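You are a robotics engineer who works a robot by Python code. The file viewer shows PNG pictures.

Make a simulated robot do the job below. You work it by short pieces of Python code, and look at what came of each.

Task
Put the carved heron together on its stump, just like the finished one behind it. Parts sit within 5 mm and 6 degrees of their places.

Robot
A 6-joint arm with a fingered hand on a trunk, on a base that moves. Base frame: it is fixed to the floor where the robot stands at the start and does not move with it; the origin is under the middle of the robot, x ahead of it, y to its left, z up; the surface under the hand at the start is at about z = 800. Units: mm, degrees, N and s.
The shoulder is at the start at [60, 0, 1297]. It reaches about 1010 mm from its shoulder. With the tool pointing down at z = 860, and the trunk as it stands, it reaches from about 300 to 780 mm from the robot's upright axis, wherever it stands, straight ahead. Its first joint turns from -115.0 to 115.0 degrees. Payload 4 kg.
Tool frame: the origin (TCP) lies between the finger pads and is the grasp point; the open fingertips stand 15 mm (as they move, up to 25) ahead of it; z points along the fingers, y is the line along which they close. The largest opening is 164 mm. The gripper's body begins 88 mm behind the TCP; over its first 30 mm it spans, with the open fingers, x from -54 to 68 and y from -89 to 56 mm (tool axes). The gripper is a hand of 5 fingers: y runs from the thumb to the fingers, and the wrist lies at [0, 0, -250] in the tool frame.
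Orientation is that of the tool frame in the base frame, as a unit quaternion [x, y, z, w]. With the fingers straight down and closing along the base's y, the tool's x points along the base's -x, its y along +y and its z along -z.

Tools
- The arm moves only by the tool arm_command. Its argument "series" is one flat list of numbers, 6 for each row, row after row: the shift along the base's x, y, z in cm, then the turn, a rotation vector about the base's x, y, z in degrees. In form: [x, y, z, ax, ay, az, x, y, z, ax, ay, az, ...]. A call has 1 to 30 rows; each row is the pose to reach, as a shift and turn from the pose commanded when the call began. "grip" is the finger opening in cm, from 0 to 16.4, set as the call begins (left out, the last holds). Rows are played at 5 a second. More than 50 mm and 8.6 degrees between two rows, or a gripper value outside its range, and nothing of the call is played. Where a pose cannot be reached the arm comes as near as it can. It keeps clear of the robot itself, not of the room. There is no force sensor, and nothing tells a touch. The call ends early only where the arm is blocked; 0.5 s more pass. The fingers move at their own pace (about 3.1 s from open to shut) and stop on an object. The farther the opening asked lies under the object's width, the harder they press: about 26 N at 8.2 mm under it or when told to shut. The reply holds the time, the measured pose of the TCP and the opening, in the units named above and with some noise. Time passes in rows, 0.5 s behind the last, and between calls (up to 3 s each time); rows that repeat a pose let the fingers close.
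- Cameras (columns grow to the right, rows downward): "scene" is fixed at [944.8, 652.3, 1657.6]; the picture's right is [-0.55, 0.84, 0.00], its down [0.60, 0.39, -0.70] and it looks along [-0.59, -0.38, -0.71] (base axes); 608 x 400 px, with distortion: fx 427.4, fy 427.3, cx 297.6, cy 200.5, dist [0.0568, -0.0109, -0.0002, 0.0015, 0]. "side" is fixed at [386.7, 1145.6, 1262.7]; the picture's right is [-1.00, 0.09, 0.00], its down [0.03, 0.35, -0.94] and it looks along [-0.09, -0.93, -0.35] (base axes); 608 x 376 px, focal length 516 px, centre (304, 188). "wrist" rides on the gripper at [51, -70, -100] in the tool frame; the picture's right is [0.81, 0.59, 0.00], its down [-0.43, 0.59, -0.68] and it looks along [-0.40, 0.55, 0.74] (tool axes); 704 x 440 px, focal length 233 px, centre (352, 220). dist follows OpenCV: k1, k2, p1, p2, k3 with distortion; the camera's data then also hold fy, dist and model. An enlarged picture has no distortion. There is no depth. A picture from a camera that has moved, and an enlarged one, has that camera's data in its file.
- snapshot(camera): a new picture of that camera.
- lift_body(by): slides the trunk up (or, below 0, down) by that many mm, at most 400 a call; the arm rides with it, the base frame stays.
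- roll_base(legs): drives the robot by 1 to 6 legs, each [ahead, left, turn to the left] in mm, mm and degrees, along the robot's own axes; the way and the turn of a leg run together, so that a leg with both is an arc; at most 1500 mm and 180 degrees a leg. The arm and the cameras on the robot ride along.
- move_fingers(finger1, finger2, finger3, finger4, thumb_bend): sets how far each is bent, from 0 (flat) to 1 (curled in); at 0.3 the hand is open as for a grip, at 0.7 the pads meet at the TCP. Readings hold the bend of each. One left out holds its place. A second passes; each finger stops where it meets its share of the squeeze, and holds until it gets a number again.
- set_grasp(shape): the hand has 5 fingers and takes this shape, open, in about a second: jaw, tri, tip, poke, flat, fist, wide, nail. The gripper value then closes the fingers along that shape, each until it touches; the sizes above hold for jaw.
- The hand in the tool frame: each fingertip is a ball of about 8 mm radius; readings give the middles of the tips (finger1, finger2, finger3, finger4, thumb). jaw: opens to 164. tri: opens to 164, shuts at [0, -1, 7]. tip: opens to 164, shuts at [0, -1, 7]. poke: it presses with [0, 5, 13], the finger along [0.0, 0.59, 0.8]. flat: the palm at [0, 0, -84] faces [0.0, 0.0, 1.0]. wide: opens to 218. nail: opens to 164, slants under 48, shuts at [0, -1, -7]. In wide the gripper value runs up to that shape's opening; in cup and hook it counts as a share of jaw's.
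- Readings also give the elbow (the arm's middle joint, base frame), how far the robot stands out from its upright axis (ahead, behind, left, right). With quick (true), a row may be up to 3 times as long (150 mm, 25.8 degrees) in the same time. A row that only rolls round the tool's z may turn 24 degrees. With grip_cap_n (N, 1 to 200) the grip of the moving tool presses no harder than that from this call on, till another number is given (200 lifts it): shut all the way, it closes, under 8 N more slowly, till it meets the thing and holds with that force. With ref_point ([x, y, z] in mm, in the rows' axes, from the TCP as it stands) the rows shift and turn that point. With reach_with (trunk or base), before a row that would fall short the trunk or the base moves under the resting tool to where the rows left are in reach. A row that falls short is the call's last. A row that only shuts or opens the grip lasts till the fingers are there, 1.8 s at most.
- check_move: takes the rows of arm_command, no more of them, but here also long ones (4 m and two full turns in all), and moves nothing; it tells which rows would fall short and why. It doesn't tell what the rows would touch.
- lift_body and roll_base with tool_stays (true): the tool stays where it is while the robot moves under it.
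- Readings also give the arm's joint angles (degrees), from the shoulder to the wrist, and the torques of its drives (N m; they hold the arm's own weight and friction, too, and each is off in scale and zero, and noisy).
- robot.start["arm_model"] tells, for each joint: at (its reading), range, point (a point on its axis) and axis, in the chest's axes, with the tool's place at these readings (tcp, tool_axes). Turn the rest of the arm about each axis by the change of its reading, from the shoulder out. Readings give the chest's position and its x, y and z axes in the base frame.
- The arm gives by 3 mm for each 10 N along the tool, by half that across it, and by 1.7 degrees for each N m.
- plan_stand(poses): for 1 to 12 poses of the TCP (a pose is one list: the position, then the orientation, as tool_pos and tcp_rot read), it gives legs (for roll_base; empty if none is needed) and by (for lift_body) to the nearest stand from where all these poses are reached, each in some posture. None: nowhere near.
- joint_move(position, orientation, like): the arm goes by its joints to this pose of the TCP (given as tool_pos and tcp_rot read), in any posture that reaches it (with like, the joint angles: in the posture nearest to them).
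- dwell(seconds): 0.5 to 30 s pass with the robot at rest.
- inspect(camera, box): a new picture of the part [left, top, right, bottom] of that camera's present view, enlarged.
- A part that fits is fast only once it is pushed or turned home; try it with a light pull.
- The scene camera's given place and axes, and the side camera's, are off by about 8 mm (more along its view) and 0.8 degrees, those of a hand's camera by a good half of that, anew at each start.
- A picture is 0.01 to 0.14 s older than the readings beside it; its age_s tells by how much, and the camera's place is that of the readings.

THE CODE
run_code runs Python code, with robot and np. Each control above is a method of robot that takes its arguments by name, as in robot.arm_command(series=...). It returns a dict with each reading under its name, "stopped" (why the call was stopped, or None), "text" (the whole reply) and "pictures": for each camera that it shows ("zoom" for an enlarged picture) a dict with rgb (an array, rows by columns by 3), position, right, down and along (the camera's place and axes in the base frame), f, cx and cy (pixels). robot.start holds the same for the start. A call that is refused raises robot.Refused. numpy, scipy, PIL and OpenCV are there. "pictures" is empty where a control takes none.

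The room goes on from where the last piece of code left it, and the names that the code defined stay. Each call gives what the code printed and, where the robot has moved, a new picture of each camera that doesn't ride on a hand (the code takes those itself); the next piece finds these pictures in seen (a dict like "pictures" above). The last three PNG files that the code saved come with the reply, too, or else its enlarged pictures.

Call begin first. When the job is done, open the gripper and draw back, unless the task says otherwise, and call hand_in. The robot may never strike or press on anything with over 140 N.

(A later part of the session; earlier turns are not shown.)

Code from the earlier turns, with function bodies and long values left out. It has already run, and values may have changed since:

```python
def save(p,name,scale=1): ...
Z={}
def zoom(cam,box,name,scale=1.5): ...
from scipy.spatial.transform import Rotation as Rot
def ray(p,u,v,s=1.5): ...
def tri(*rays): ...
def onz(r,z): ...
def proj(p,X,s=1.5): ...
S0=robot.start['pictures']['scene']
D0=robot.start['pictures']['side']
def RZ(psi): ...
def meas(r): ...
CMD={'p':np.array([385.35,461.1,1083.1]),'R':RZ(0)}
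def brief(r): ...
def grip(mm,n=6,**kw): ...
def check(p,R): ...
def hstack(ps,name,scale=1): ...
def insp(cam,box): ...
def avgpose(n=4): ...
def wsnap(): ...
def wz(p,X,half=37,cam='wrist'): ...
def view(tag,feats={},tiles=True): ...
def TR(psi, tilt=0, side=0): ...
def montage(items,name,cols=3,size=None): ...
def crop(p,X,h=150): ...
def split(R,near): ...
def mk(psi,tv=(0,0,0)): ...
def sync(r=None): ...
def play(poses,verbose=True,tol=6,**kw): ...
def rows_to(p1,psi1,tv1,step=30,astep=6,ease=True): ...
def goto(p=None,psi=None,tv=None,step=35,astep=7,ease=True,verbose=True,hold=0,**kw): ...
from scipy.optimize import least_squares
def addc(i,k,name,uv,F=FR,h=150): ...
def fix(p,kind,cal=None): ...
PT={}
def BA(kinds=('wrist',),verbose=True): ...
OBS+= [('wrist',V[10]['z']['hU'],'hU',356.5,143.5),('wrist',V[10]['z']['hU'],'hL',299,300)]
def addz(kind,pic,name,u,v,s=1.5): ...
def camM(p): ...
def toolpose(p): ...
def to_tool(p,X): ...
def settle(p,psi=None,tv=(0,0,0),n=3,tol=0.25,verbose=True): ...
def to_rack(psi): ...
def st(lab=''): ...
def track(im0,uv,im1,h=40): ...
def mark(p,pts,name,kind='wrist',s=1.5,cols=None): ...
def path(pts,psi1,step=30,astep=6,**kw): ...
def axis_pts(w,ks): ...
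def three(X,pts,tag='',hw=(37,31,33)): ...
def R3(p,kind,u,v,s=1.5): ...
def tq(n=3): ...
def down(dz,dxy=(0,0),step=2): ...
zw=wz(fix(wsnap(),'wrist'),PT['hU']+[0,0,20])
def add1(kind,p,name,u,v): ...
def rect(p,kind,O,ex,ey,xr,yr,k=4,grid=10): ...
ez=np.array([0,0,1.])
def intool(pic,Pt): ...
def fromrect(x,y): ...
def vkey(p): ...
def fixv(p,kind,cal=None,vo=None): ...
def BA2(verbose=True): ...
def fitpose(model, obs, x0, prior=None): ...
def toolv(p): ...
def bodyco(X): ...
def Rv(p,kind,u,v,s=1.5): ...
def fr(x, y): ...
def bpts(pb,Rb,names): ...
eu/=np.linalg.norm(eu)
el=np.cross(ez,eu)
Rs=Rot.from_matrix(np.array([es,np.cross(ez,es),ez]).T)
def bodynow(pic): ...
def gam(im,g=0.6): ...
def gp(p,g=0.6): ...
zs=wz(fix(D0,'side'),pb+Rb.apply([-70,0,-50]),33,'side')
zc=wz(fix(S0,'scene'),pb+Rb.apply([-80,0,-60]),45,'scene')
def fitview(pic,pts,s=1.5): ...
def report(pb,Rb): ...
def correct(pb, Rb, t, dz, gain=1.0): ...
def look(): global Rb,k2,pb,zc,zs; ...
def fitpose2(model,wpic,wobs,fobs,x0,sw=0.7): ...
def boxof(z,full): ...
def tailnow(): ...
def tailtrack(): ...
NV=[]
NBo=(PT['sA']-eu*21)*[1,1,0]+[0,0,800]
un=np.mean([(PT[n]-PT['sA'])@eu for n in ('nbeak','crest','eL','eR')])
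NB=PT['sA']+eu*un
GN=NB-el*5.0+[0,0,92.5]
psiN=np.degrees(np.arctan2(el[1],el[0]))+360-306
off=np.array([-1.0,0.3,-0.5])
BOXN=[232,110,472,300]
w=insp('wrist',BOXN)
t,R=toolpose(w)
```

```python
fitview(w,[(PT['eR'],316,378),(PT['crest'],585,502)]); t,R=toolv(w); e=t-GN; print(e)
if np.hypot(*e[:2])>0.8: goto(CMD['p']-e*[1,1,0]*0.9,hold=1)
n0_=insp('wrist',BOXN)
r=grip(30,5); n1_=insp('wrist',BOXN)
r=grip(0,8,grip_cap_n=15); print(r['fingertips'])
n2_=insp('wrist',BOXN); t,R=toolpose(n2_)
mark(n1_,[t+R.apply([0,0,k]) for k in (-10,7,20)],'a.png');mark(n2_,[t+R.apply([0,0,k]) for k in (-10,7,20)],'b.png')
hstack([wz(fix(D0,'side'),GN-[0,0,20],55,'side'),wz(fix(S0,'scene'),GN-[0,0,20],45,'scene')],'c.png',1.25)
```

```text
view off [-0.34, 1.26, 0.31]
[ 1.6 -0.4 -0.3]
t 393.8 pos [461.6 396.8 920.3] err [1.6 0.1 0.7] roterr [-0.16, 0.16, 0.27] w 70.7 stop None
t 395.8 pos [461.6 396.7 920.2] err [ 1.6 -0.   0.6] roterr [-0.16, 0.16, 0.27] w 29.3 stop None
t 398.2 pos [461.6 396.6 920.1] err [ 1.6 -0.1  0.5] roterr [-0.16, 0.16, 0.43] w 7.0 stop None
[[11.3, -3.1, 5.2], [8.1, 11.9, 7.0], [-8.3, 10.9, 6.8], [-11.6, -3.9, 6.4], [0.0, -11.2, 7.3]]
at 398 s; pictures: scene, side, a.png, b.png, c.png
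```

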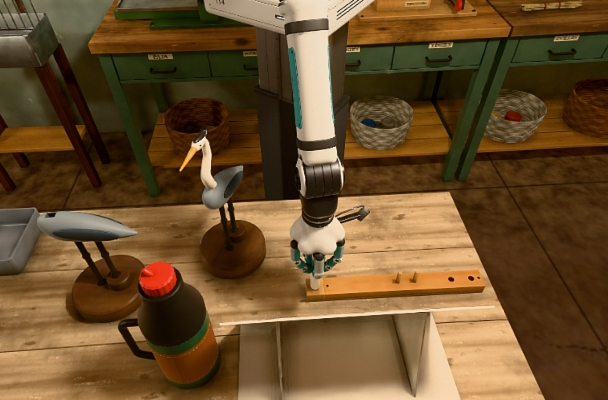

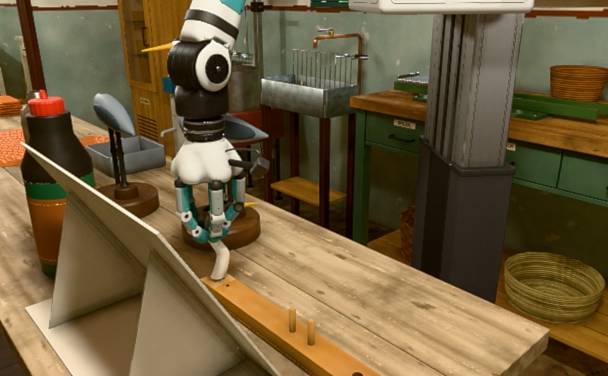

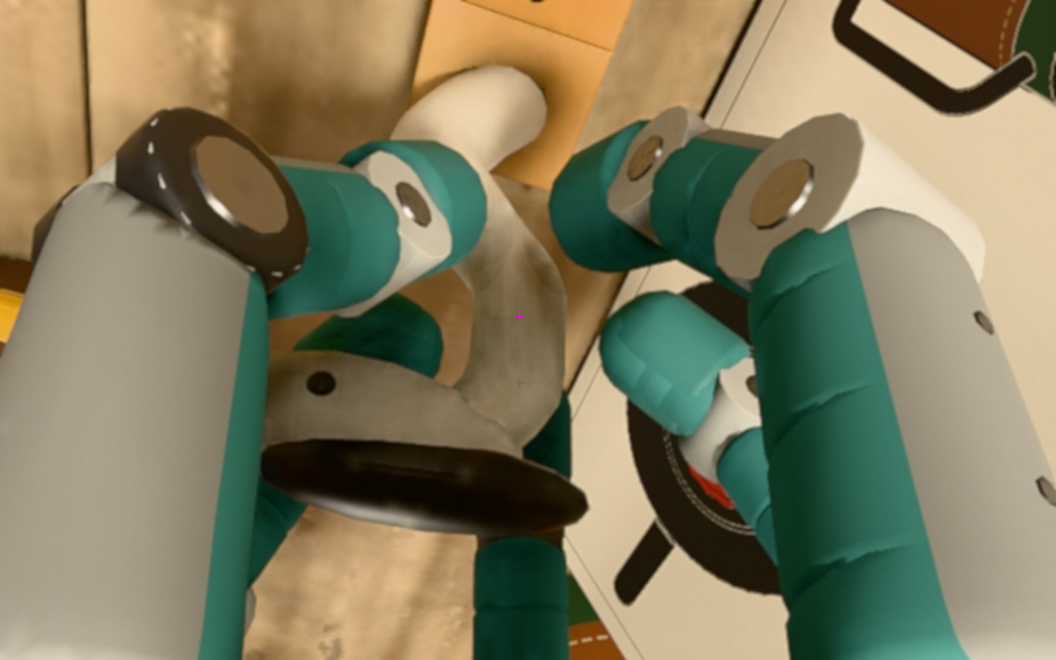

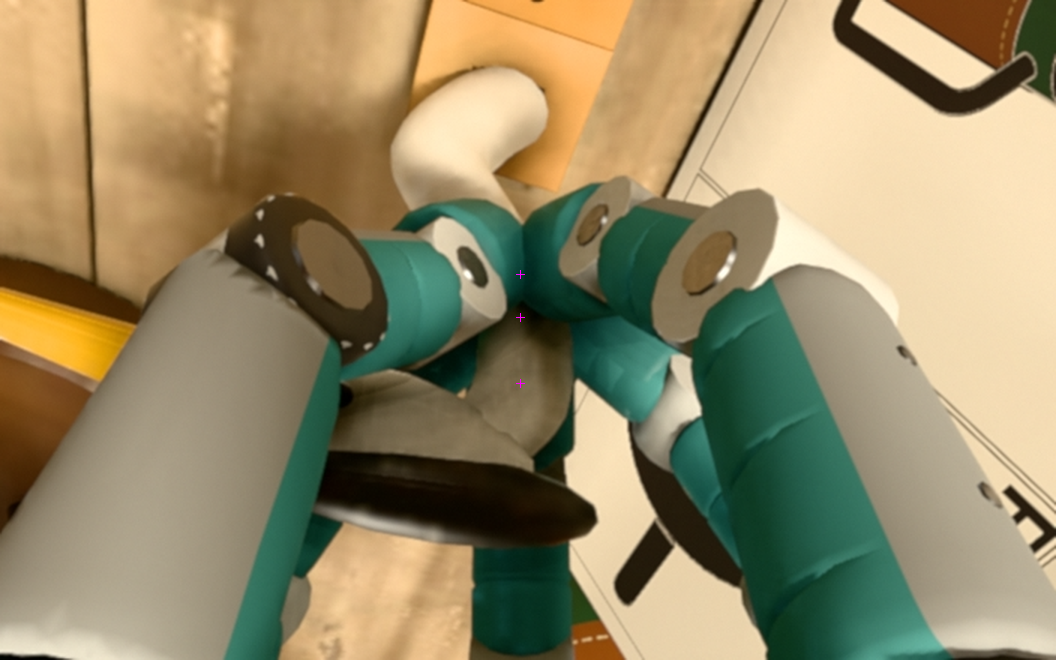

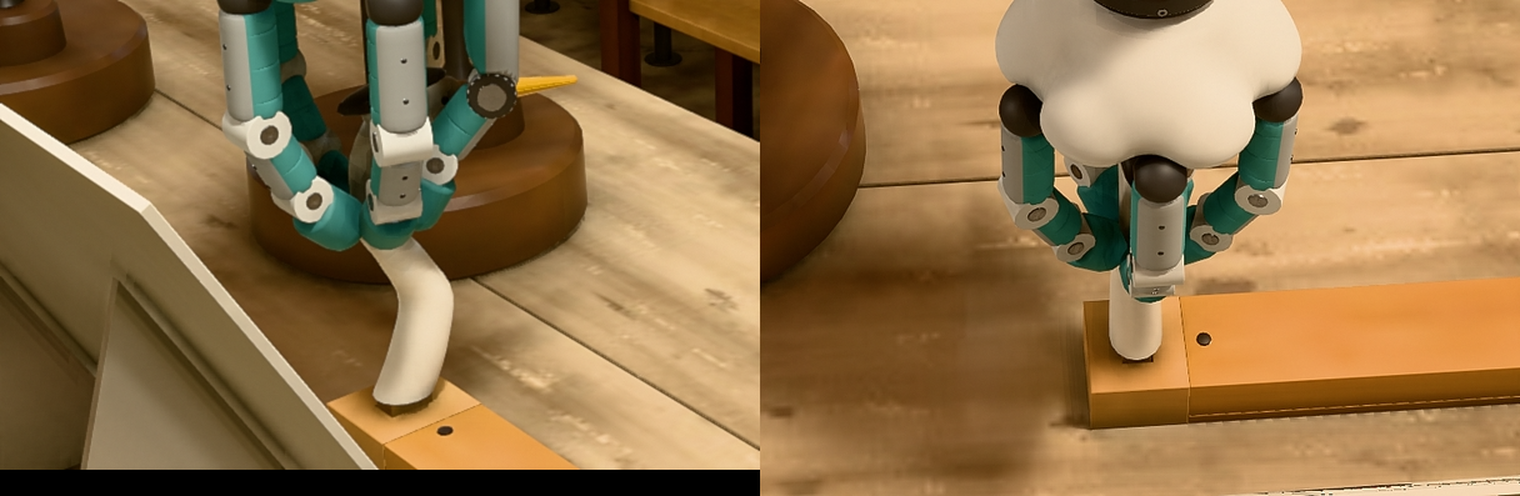

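```python
for i in range(3): r=down(-9,step=2.5)
goto(CMD['p']+[0,0,33],step=10)
n3_=insp('wrist',BOXN); t,R=toolpose(n3_); mark(n3_,[t+R.apply([0,0,k]) for k in (-10,7,20)],'a.png')
Z['d_peg']=wz(fix(D0,'side'),NB+[0,0,30],31,'side'); Z['s_peg']=wz(fix(S0,'scene'),NB+[0,0,30],33,'scene')
mark(Z['d_peg'],[NB,NB+[0,0,60]],'b.png','side');mark(Z['s_peg'],[NB,NB+[0,0,60]],'c.png','scene');
```

```text
cmd z 928.6 pos [461.8 396.5 928.1] err [ 1.8 -0.2 -0.5] tq [-0.29, -27.25, -1.47, -7.3, 0.29, -0.12, -0.56] w 7.0 tipz [5.2, 7.0, 6.8, 6.9, 7.3]
cmd z 937.6 pos [461.8 396.9 937.5] err [ 1.8  0.2 -0.1] tq [-0.94, -26.06, -2.28, -7.22, 0.29, -0.12, -0.43] w 7.0 tipz [5.2, 7.4, 6.8, 6.9, 7.3]
cmd z 946.6 pos [461.7 396.3 946.4] err [ 1.7 -0.4 -0.2] tq [-0.27, -25.51, -1.33, -6.42, 0.26, -0.17, -0.53] w 7.1 tipz [5.2, 7.4, 6.8, 6.9, 6.8]
t 403.2 pos [461.3 397.9 978.1] err [ 1.3  1.2 -1.5] roterr [-0.08, 0.08, 0.19] w 7.1 stop None
at 403 s; pictures: scene, side, a.png, b.png, c.png
```

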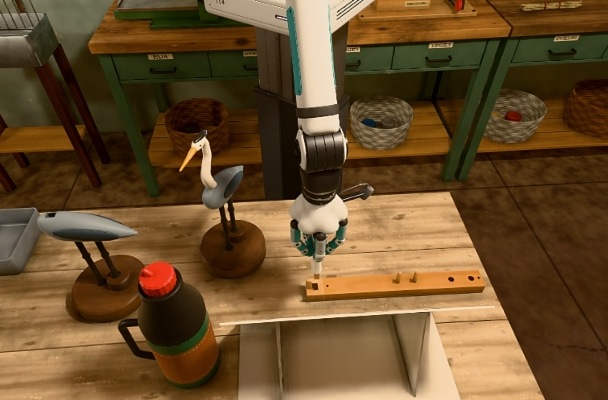

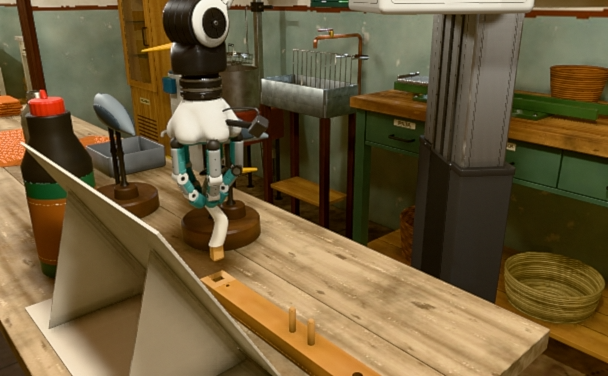

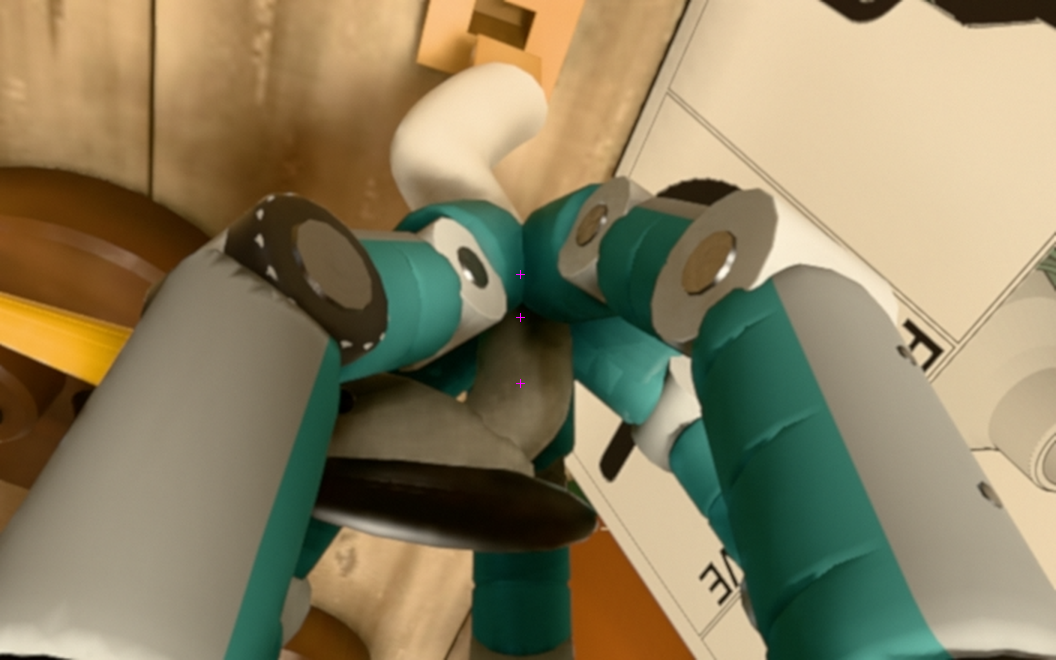

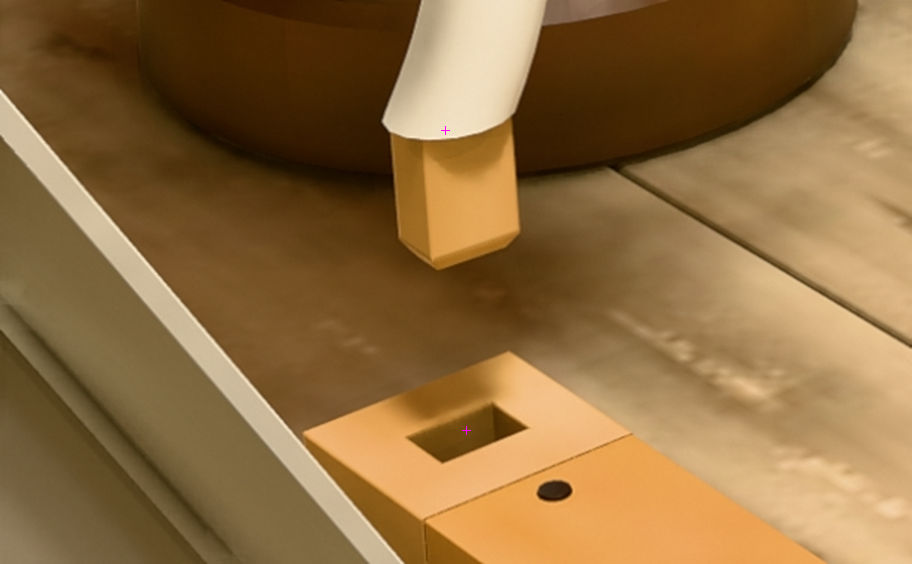

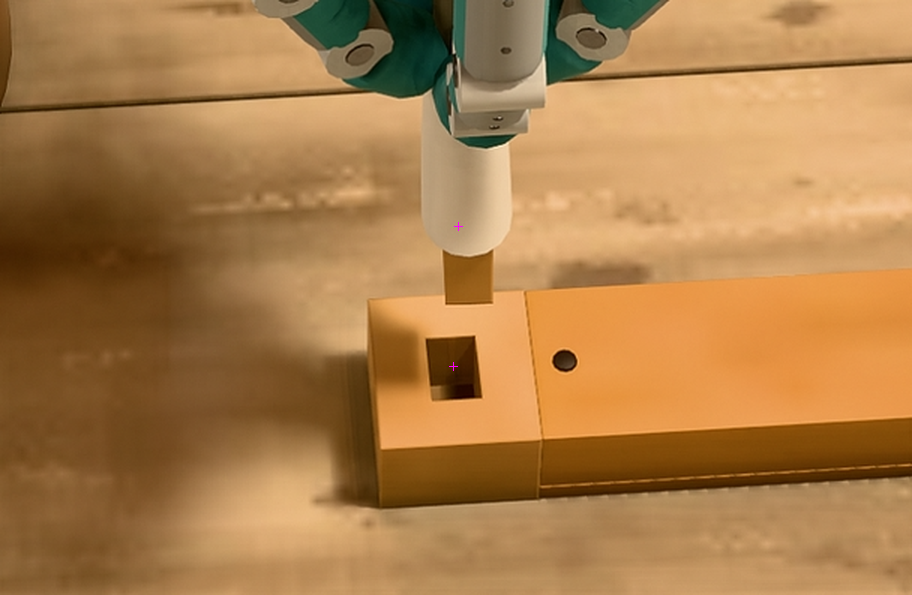

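```python
BOXP=[290,85,408,159]; BOXH=[150,160,420,300]
Z['w_peg']=insp('wrist',BOXP); Z['w_head']=insp('wrist',BOXH); Z['d_beak']=wz(fix(D0,'side'),PT['nbeak']+[0,0,60]-el*30,31,'side')
save(Z['w_peg'],'a.png',1.5); save(gp(Z['w_head'],.8),'b.png',1.5); save(Z['d_beak'],'c.png',1.5)
```

```text
at 403 s; pictures: a.png, b.png, c.png
```

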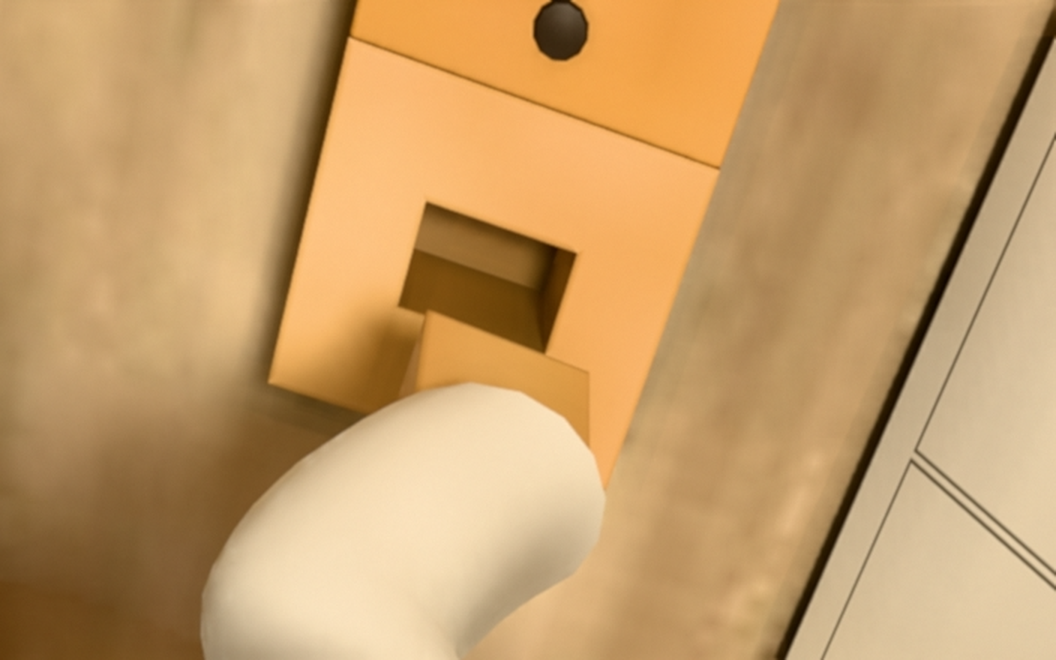

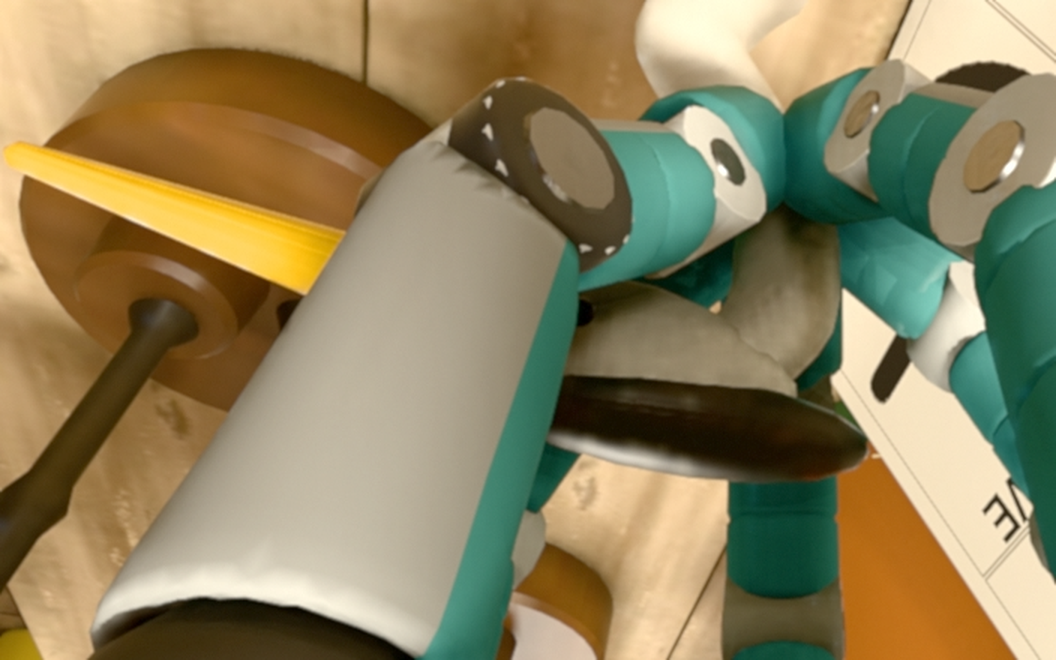

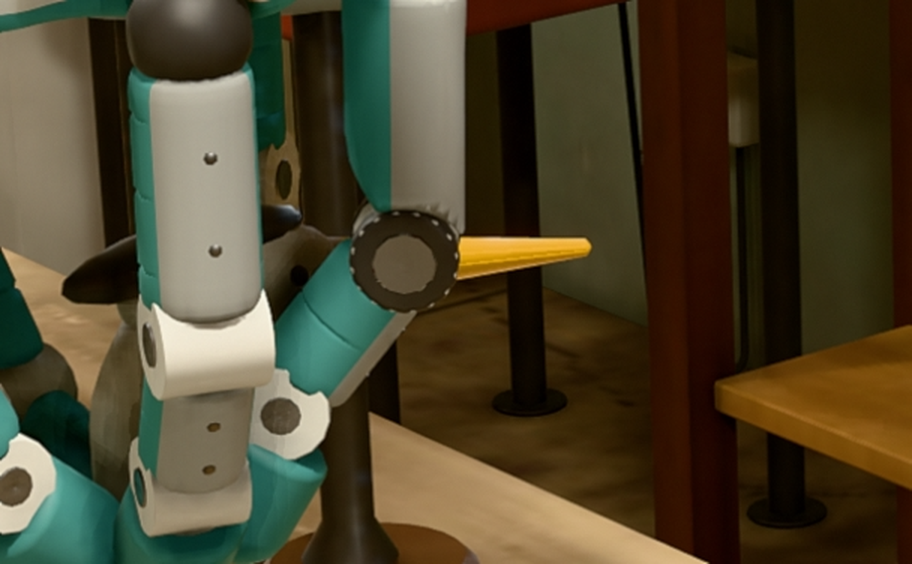

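```python
for n,uv in {'rFR':(426,202),'rBR':(577,252),'rFL':(398,306),'sA':(560,30)}.items(): addz('wrist',Z['w_peg'],n,*uv)
for n,uv in {'rBL':(407,437),'rFL':(493,403),'rFR':(528,428),'rBR':(443,462),'sA':(555,490)}.items(): addz('side',Z['d_peg'],n,*uv)
for n,uv in {'rFL':(427,338),'rFR':(475,336),'rBR':(482,398),'rBL':(431,400),'sA':(565,360)}.items(): addz('scene',Z['s_peg'],n,*uv)
BA2(False)
NB=np.mean([PT['r'+n] for n in ('FL','FR','BL','BR')],0); Rn0=Rot.from_matrix(np.array([el,-eu,ez]).T)
print(NB,[Rn0.inv().apply(PT['r'+n]-NB) for n in ('FL','FR','BL','BR')])
NM={n:Rn0.inv().apply(PT[n]-NB) for n in ('nbeak','crest','eR','eL')}; print(NM)
def setpeg(a,b,h):
    for n,(sx,sy) in {'pFL':(1,1),'pFR':(1,-1),'pBL':(-1,1),'pBR':(-1,-1)}.items(): NM[n]=np.array([sx*a,sy*b,-h])
ob=[(fixv(Z[k],kind),n,u,v) for k,kind,n,u,v in [('w_peg','wrist','pFR',427,310),('w_peg','wrist','pBR',589,372),('w_head','wrist','nbeak',4,153),('w_head','wrist','crest',868,449),
('d_beak','side','nbeak',592,246),('d_beak','side','crest',62,289),('d_beak','side','eR',299,275),('d_peg','side','pBL',398,237),('d_peg','side','pBR',430,259),('d_peg','side','pFR',520,231),('s_peg','scene','pBL',445,304),('s_peg','scene','pBR',493,303)]]
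def res(x):
    setpeg(*x[6:]); R=Rot.from_rotvec(x[3:6],degrees=True)*Rn0; out=[]
    for q,n,u,v in ob:
        X=NB+[0,0,60]+x[:3]+R.apply(NM[n]); d=(X-q['position'])@q['along']; out+=list((proj(q,X)-[u+.5,v+.5])/1.5*d/q['f'])
    return out
s=least_squares(res,[0,0,0,0,0,0,8.5,5.5,21]); res(s.x); print(s.x.round(2).tolist(),np.hypot(*s.fun.reshape(-1,2).T).round(2).tolist())
pn=NB+[0,0,60]+s.x[:3]; Rn=Rot.from_rotvec(s.x[3:6],degrees=True)*Rn0; print('roll,pitch,yaw',(Rn0.inv()*Rn).as_rotvec(degrees=True))
t,R=toolv(Z['w_peg']); NT=(R.inv().apply(pn-t),R.inv()*Rn); print(NT[0])
KS=np.mean([PT['q'+n] for n in ('FL','FR','BL','BR')],0)
Rg=Rs*NT[1].inv(); pg=KS-Rg.apply(NT[0]); psig,tvg=split(Rg,0); print(KS,pg,psig,tvg); print(check(pg+[0,0,130],Rg))
```

```text
wrist [0.85, 2.75, -3.07, -0.0, 0.25, 0.36] +- [0.22, 1.12, 1.26, 0.05, 0.05, 0.05]
scene [14.9, -0.18, 5.53, 0.39, -0.15, 0.65] +- [1.58, 1.86, 1.25, 0.09, 0.09, 0.04]
side [1.87, 3.65, 1.73, 0.15, -0.08, 0.19] +- [0.94, 1.87, 1.52, 0.07, 0.07, 0.07]
rms 0.13525984428814933 view offs sd [0.4, 0.5, 0.41, 0.02, 0.02, 0.02]
[458.2 393.  826.8] [array([9.1, 6. , 0.1]), array([ 9. , -6.2,  0.1]), array([-8.8,  6.5, -0.3]), array([-9.3, -6.3,  0.2])]
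{'nbeak': array([ 87.6,   0.1, 110.1]), 'crest': array([-15.6,   0.3, 126.1]), 'eR': array([ 24. ,  -8.5, 121.4]), 'eL': array([ 24. ,   9. , 121.6])}
[-0.58, 2.18, -0.72, 0.38, 1.71, -2.52, 8.8, 5.93, 17.87] [0.26, 0.17, 0.56, 1.39, 0.47, 0.65, 0.7, 0.12, 0.51, 0.37, 0.12, 0.21]
roll,pitch,yaw [-1.3 -1.2 -2.5]
[-1.7 -4.9 91.5]
[ 722.6  -30.5 1062.2] [ 720.   -28.2 1153.8] 3.130876696650839 [ 1.6 -0.4  0. ]
every row is in reach
fingertips at the last pose, as now bent (base frame): [[710.0, -31.0, 1278.0], [713.0, -16.0, 1277.0], [729.0, -16.0, 1277.0], [733.0, -30.0, 1277.0], [722.0, -38.0, 1277.0]]
at 403 s; pictures: scene, side
```

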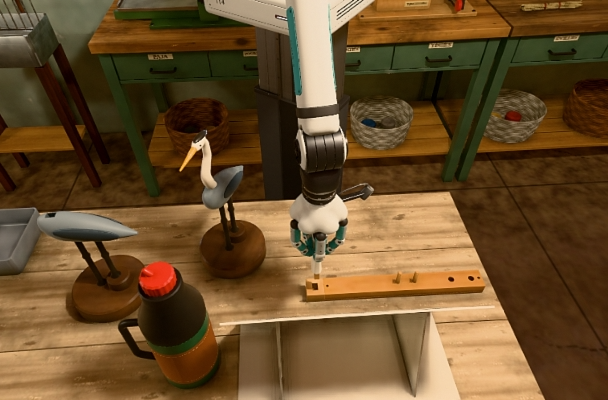

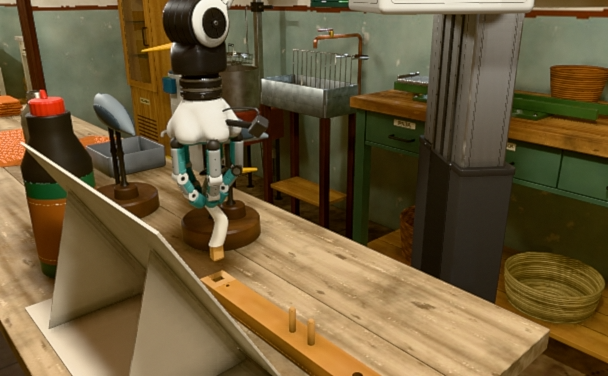

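```python
goto([450,400,1200],step=25,verbose=False)
path([[420,390,1380],[440,200,1420],[570,-50,1400],[700,-35,1300]],psig,step=25,astep=4.5)
goto(pg+[-1.3,0.2,46],psig,tvg,step=15,hold=2)
QC=[PT['q'+n] for n in ('FL','FR','BR','BL')]
def necknow(pic): t,R=toolv(pic); return t+R.apply(NT[0]),R*NT[1]
def lookn():
    global zw,zs,zc,pn,Rn
    zw=insp('wrist',BOXP); pn,Rn=necknow(zw); P=[pn+Rn.apply(NM[n]) for n in ('pFL','pFR','pBR','pBL')]+QC
    zs=wz(fix(D0,'side'),KS+[0,0,20],31,'side'); zc=wz(fix(S0,'scene'),KS+[0,0,20],33,'scene')
    C=[(0,255,0)]*4+[(255,0,255)]*4
    mark(gp(zw,.8),P,'a.png',cols=C);mark(gp(zs,.8),P,'b.png','side',cols=C);mark(gp(zc,.8),P,'c.png','scene',cols=C)
    print('peg-socket',Rs.inv().apply(pn+Rn.apply([0,0,-18])-KS),(Rs.inv()*Rn).as_rotvec(degrees=True))
lookn()
```

```text
t 415.1 pos [ 700.9  -34.3 1300.7] err [0.9 0.7 0.7] roterr [-0.12, 0.34, -0.04] w 7.0 stop None
t 418.2 pos [ 720.2  -27.3 1199.5] err [ 1.5  0.7 -0.3] roterr [0.12, 0.11, -0.15] w 6.5 stop None
peg-socket [ 0.2  0.3 27.9] [-0.   0.1 -0.1]
at 418 s; pictures: scene, side, a.png, b.png, c.png
```

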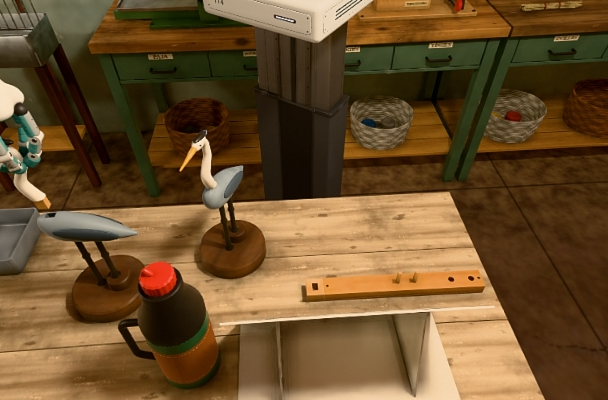

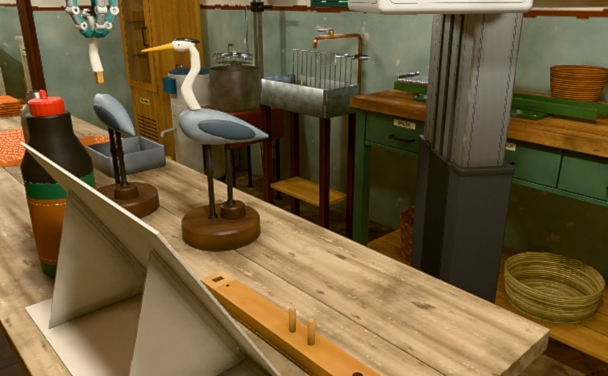

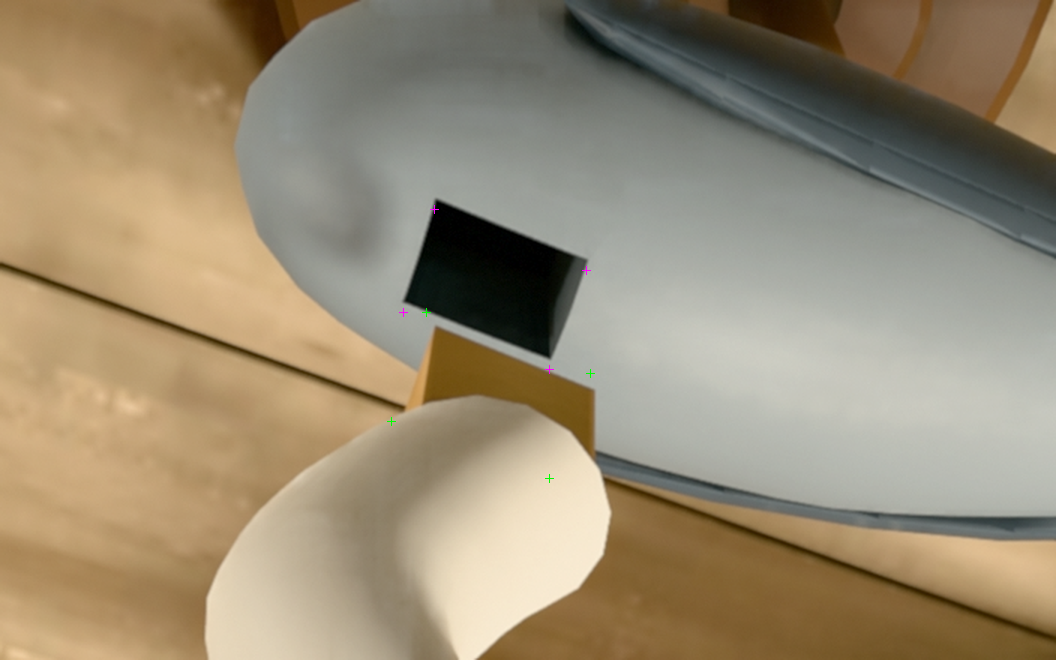

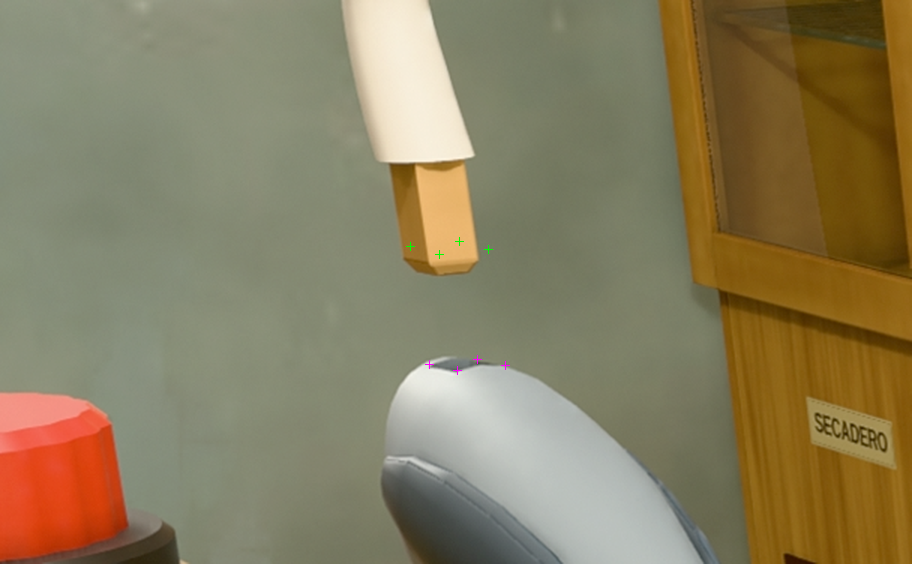

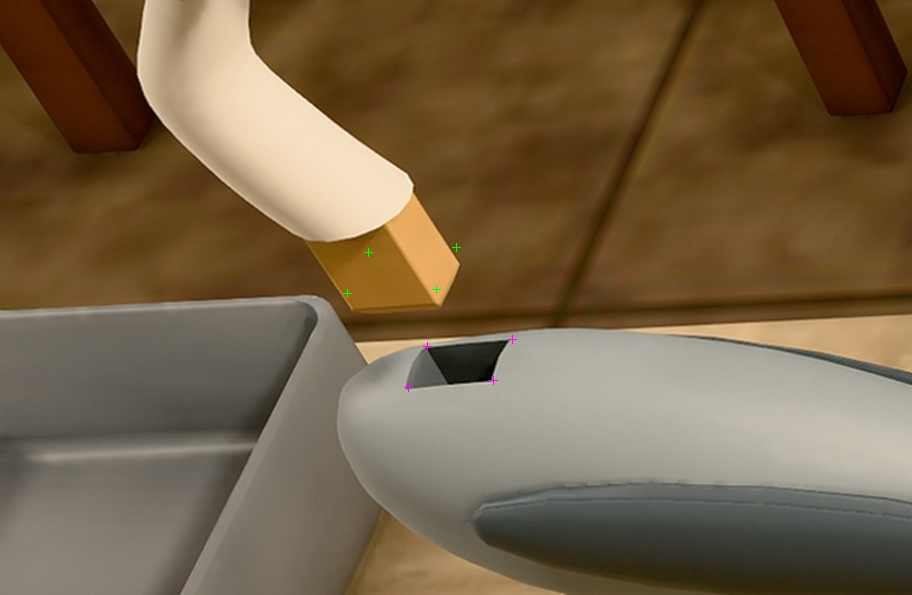

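```python
fitview(zw,[(PT['qFR'],436,198),(PT['qBR'],587,259),(PT['qBL'],550,358),(PT['qFL'],404,301)])
zh=insp('wrist',BOXH); hstack([gp(Z['w_head'],.8),gp(zh,.8)],'a.png')
zd=wz(fix(D0,'side'),KS+[0,0,110],45,'side'); save(zd,'b.png',1.5)
qw=fixv(zw,'wrist');qs=fix(zs,'side');qc=fix(zc,'scene')
for n,a,b in [('pFL',(403,258),(353,310)),('pBL',(429,265),(441,306)),('pBR',(479,260),(460,264))]:
    X,e=tri(ray(qs,a[0]+.5,a[1]+.5),ray(qc,b[0]+.5,b[1]+.5)); print(n,Rs.inv().apply(X-KS),e)
    if n=='pBR': zp=X[2]
for n,a in [('pFR',(436,326)),('pBR',(595,390))]: print(n,Rs.inv().apply(onz(ray(qw,a[0]+.5,a[1]+.5),zp)-KS))
```

```text
view off [0.68, 0.77, 0.42]
pFL [ 8.1  8.7 25.6] [0.1 0.1]
pBL [-9.7  9.3 26. ] [0.1 0.1]
pBR [-9.5 -2.8 25.9] [0.1 0.1]
pFR [ 7.2 -2.7 25.9]
pBR [-10.4  -2.1  25.9]
at 418 s; pictures: a.png, b.png
```

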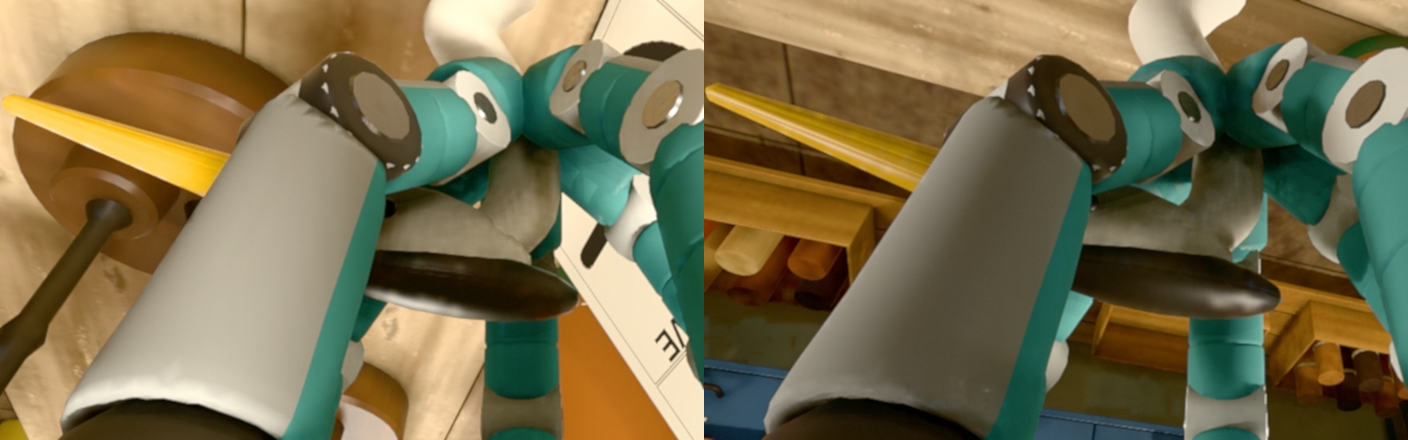

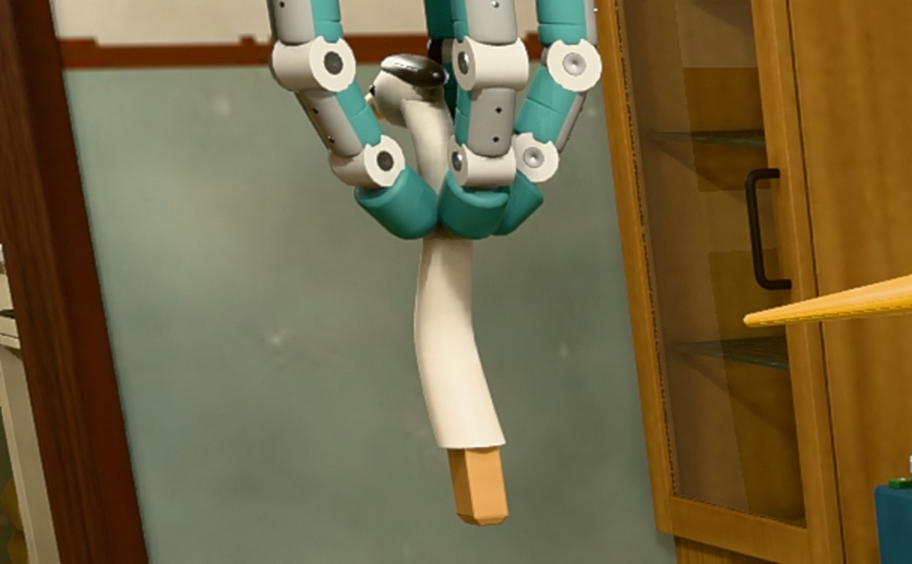

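```python
qh=fixv(zh,'wrist')
obs=[(qw,'pFR',436,326,1.5),(qw,'pBR',595,390,1.5),(qs,'pFL',403,258,1.5),(qs,'pBL',429,265,1.5),(qs,'pBR',479,260,1.5),(qc,'pFL',353,310,1.5),(qc,'pBL',441,306,1.5),(qc,'pBR',460,264,1.5),(qh,'nbeak',1.5,90,1),(qh,'crest',577,297,1)]
pn,Rn=fitpose(NM,obs,(pn,Rn)); print((Rs.inv()*Rn).as_rotvec(degrees=True))
t,R=toolv(zw); NT=(R.inv().apply(pn-t),R.inv()*Rn)
m=pn+Rn.apply([0,0,-17.9]); print(Rs.inv().apply(m-KS))
rv=(Rs.inv()*Rn).as_rotvec(degrees=True); rv[2]=(rv[2]-1.9)/2
dR=Rs*Rot.from_rotvec(-rv,degrees=True)*Rs.inv()
tn=KS+[0,0,7.5]+dR.apply(t-m); psi_,tv_=split(dR*CMD['R'],CMD['psi']); print(tn-t,psi_,tv_)
goto(CMD['p']+tn-t,psi_,tv_,step=6,hold=2)
lookn()
```

```text
fit [1.57, 2.55, -1.93, 1.14, -0.1, -0.27] +- [0.08, 0.11, 0.1, 0.15, 0.11, 0.29] res [0.39, 0.41, 0.57, 0.42, 0.32, 0.1, 0.11, 0.31, 1.03, 0.45]
[ 0.7  0.9 -0.4]
[-1.2  3.3 26.1]
[ -2.   -0.7 -18.6] 4.267328386762938 [ 0.4 -0.4  0. ]
t 420.1 pos [ 717.5  -29.5 1181.3] err [ 0.8 -0.7  0.2] roterr [0.02, 0.25, 0.2] w 6.5 stop None
peg-socket [-0.3 -0.6  7.6] [-0.1  0.2  0.9]
at 420 s; pictures: scene, side, a.png, b.png, c.png
```

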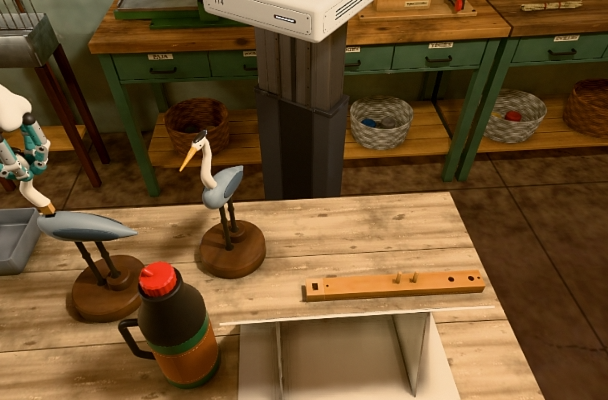

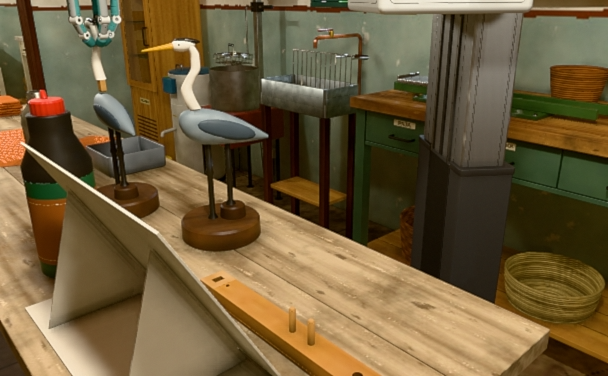

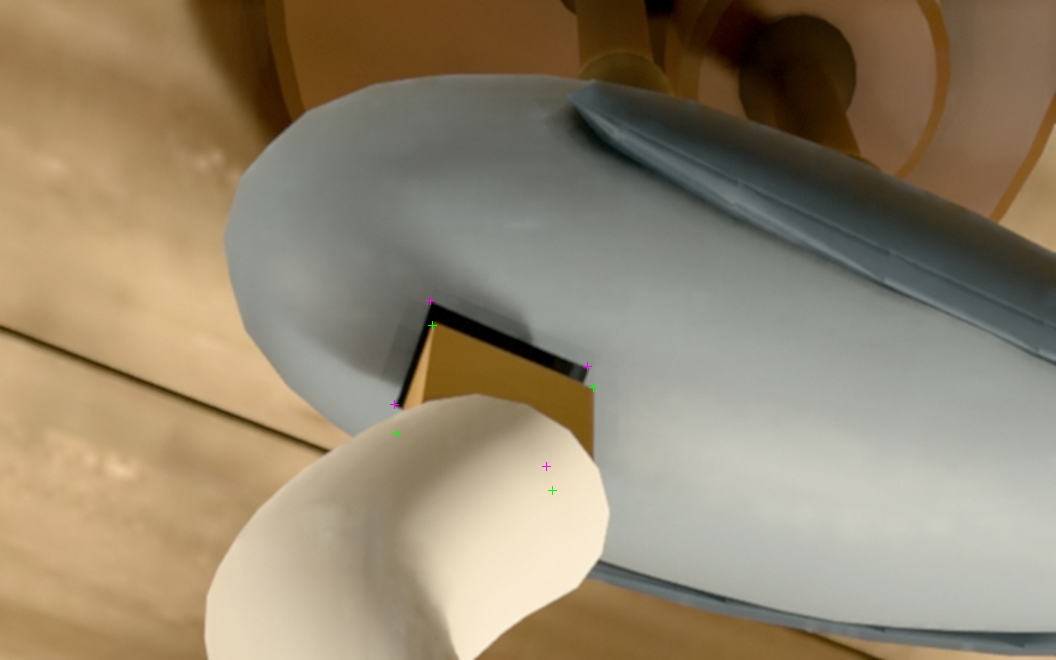

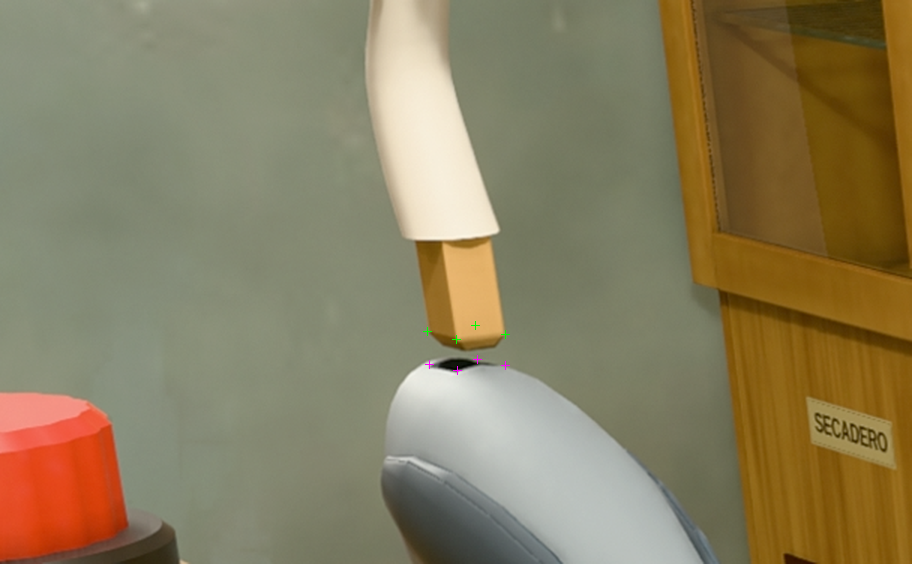

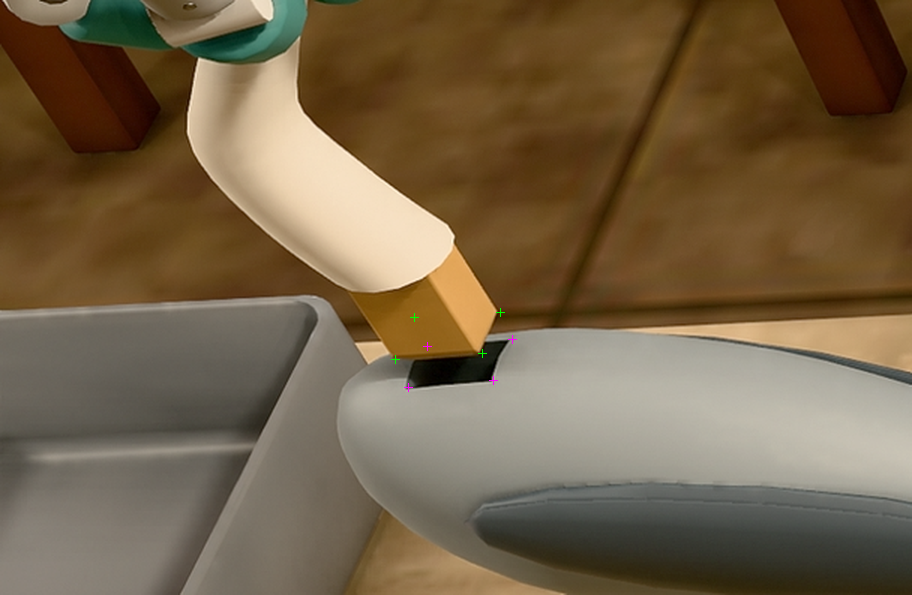

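```python
c=Rs.apply([-0.1,0.6,0])
for i,dz in enumerate((4,3,3,3)):
    r=down(dz,c[:2] if i==0 else (0,0),step=1.5)
    if (meas(r)[0]-CMD['p'])[2]>2.6: break
lookn()
```

```text
cmd z 1177.1 pos [ 718.   -28.7 1178.2] err [ 0.9 -0.4  1.1] tq [-0.64, -26.49, -2.24, -11.41, 0.26, -0.07, -0.64] w 6.8 tipz [5.2, 7.4, 6.8, 6.9, 7.2]
cmd z 1174.1 pos [ 718.2  -27.8 1174.9] err [1.1 0.5 0.8] tq [0.23, -27.52, -1.51, -11.98, 0.25, -0.22, -0.53] w 6.5 tipz [5.2, 7.4, 6.8, 6.9, 7.2]
cmd z 1171.1 pos [ 718.6  -27.7 1171.4] err [1.5 0.6 0.3] tq [-0.02, -27.43, -1.92, -11.09, 0.23, -0.28, -0.48] w 6.9 tipz [5.2, 7.4, 6.8, 6.9, 7.2]
cmd z 1168.1 pos [ 717.2  -27.9 1169.5] err [0.1 0.4 1.4] tq [-0.11, -27.56, -2.21, -11.21, 0.27, -0.22, -0.59] w 7.1 tipz [5.2, 7.4, 6.8, 6.9, 7.2]
peg-socket [-1.6  0.5 -5.2] [-0.1  0.1  1. ]
at 424 s; pictures: scene, side, a.png, b.png, c.png
```

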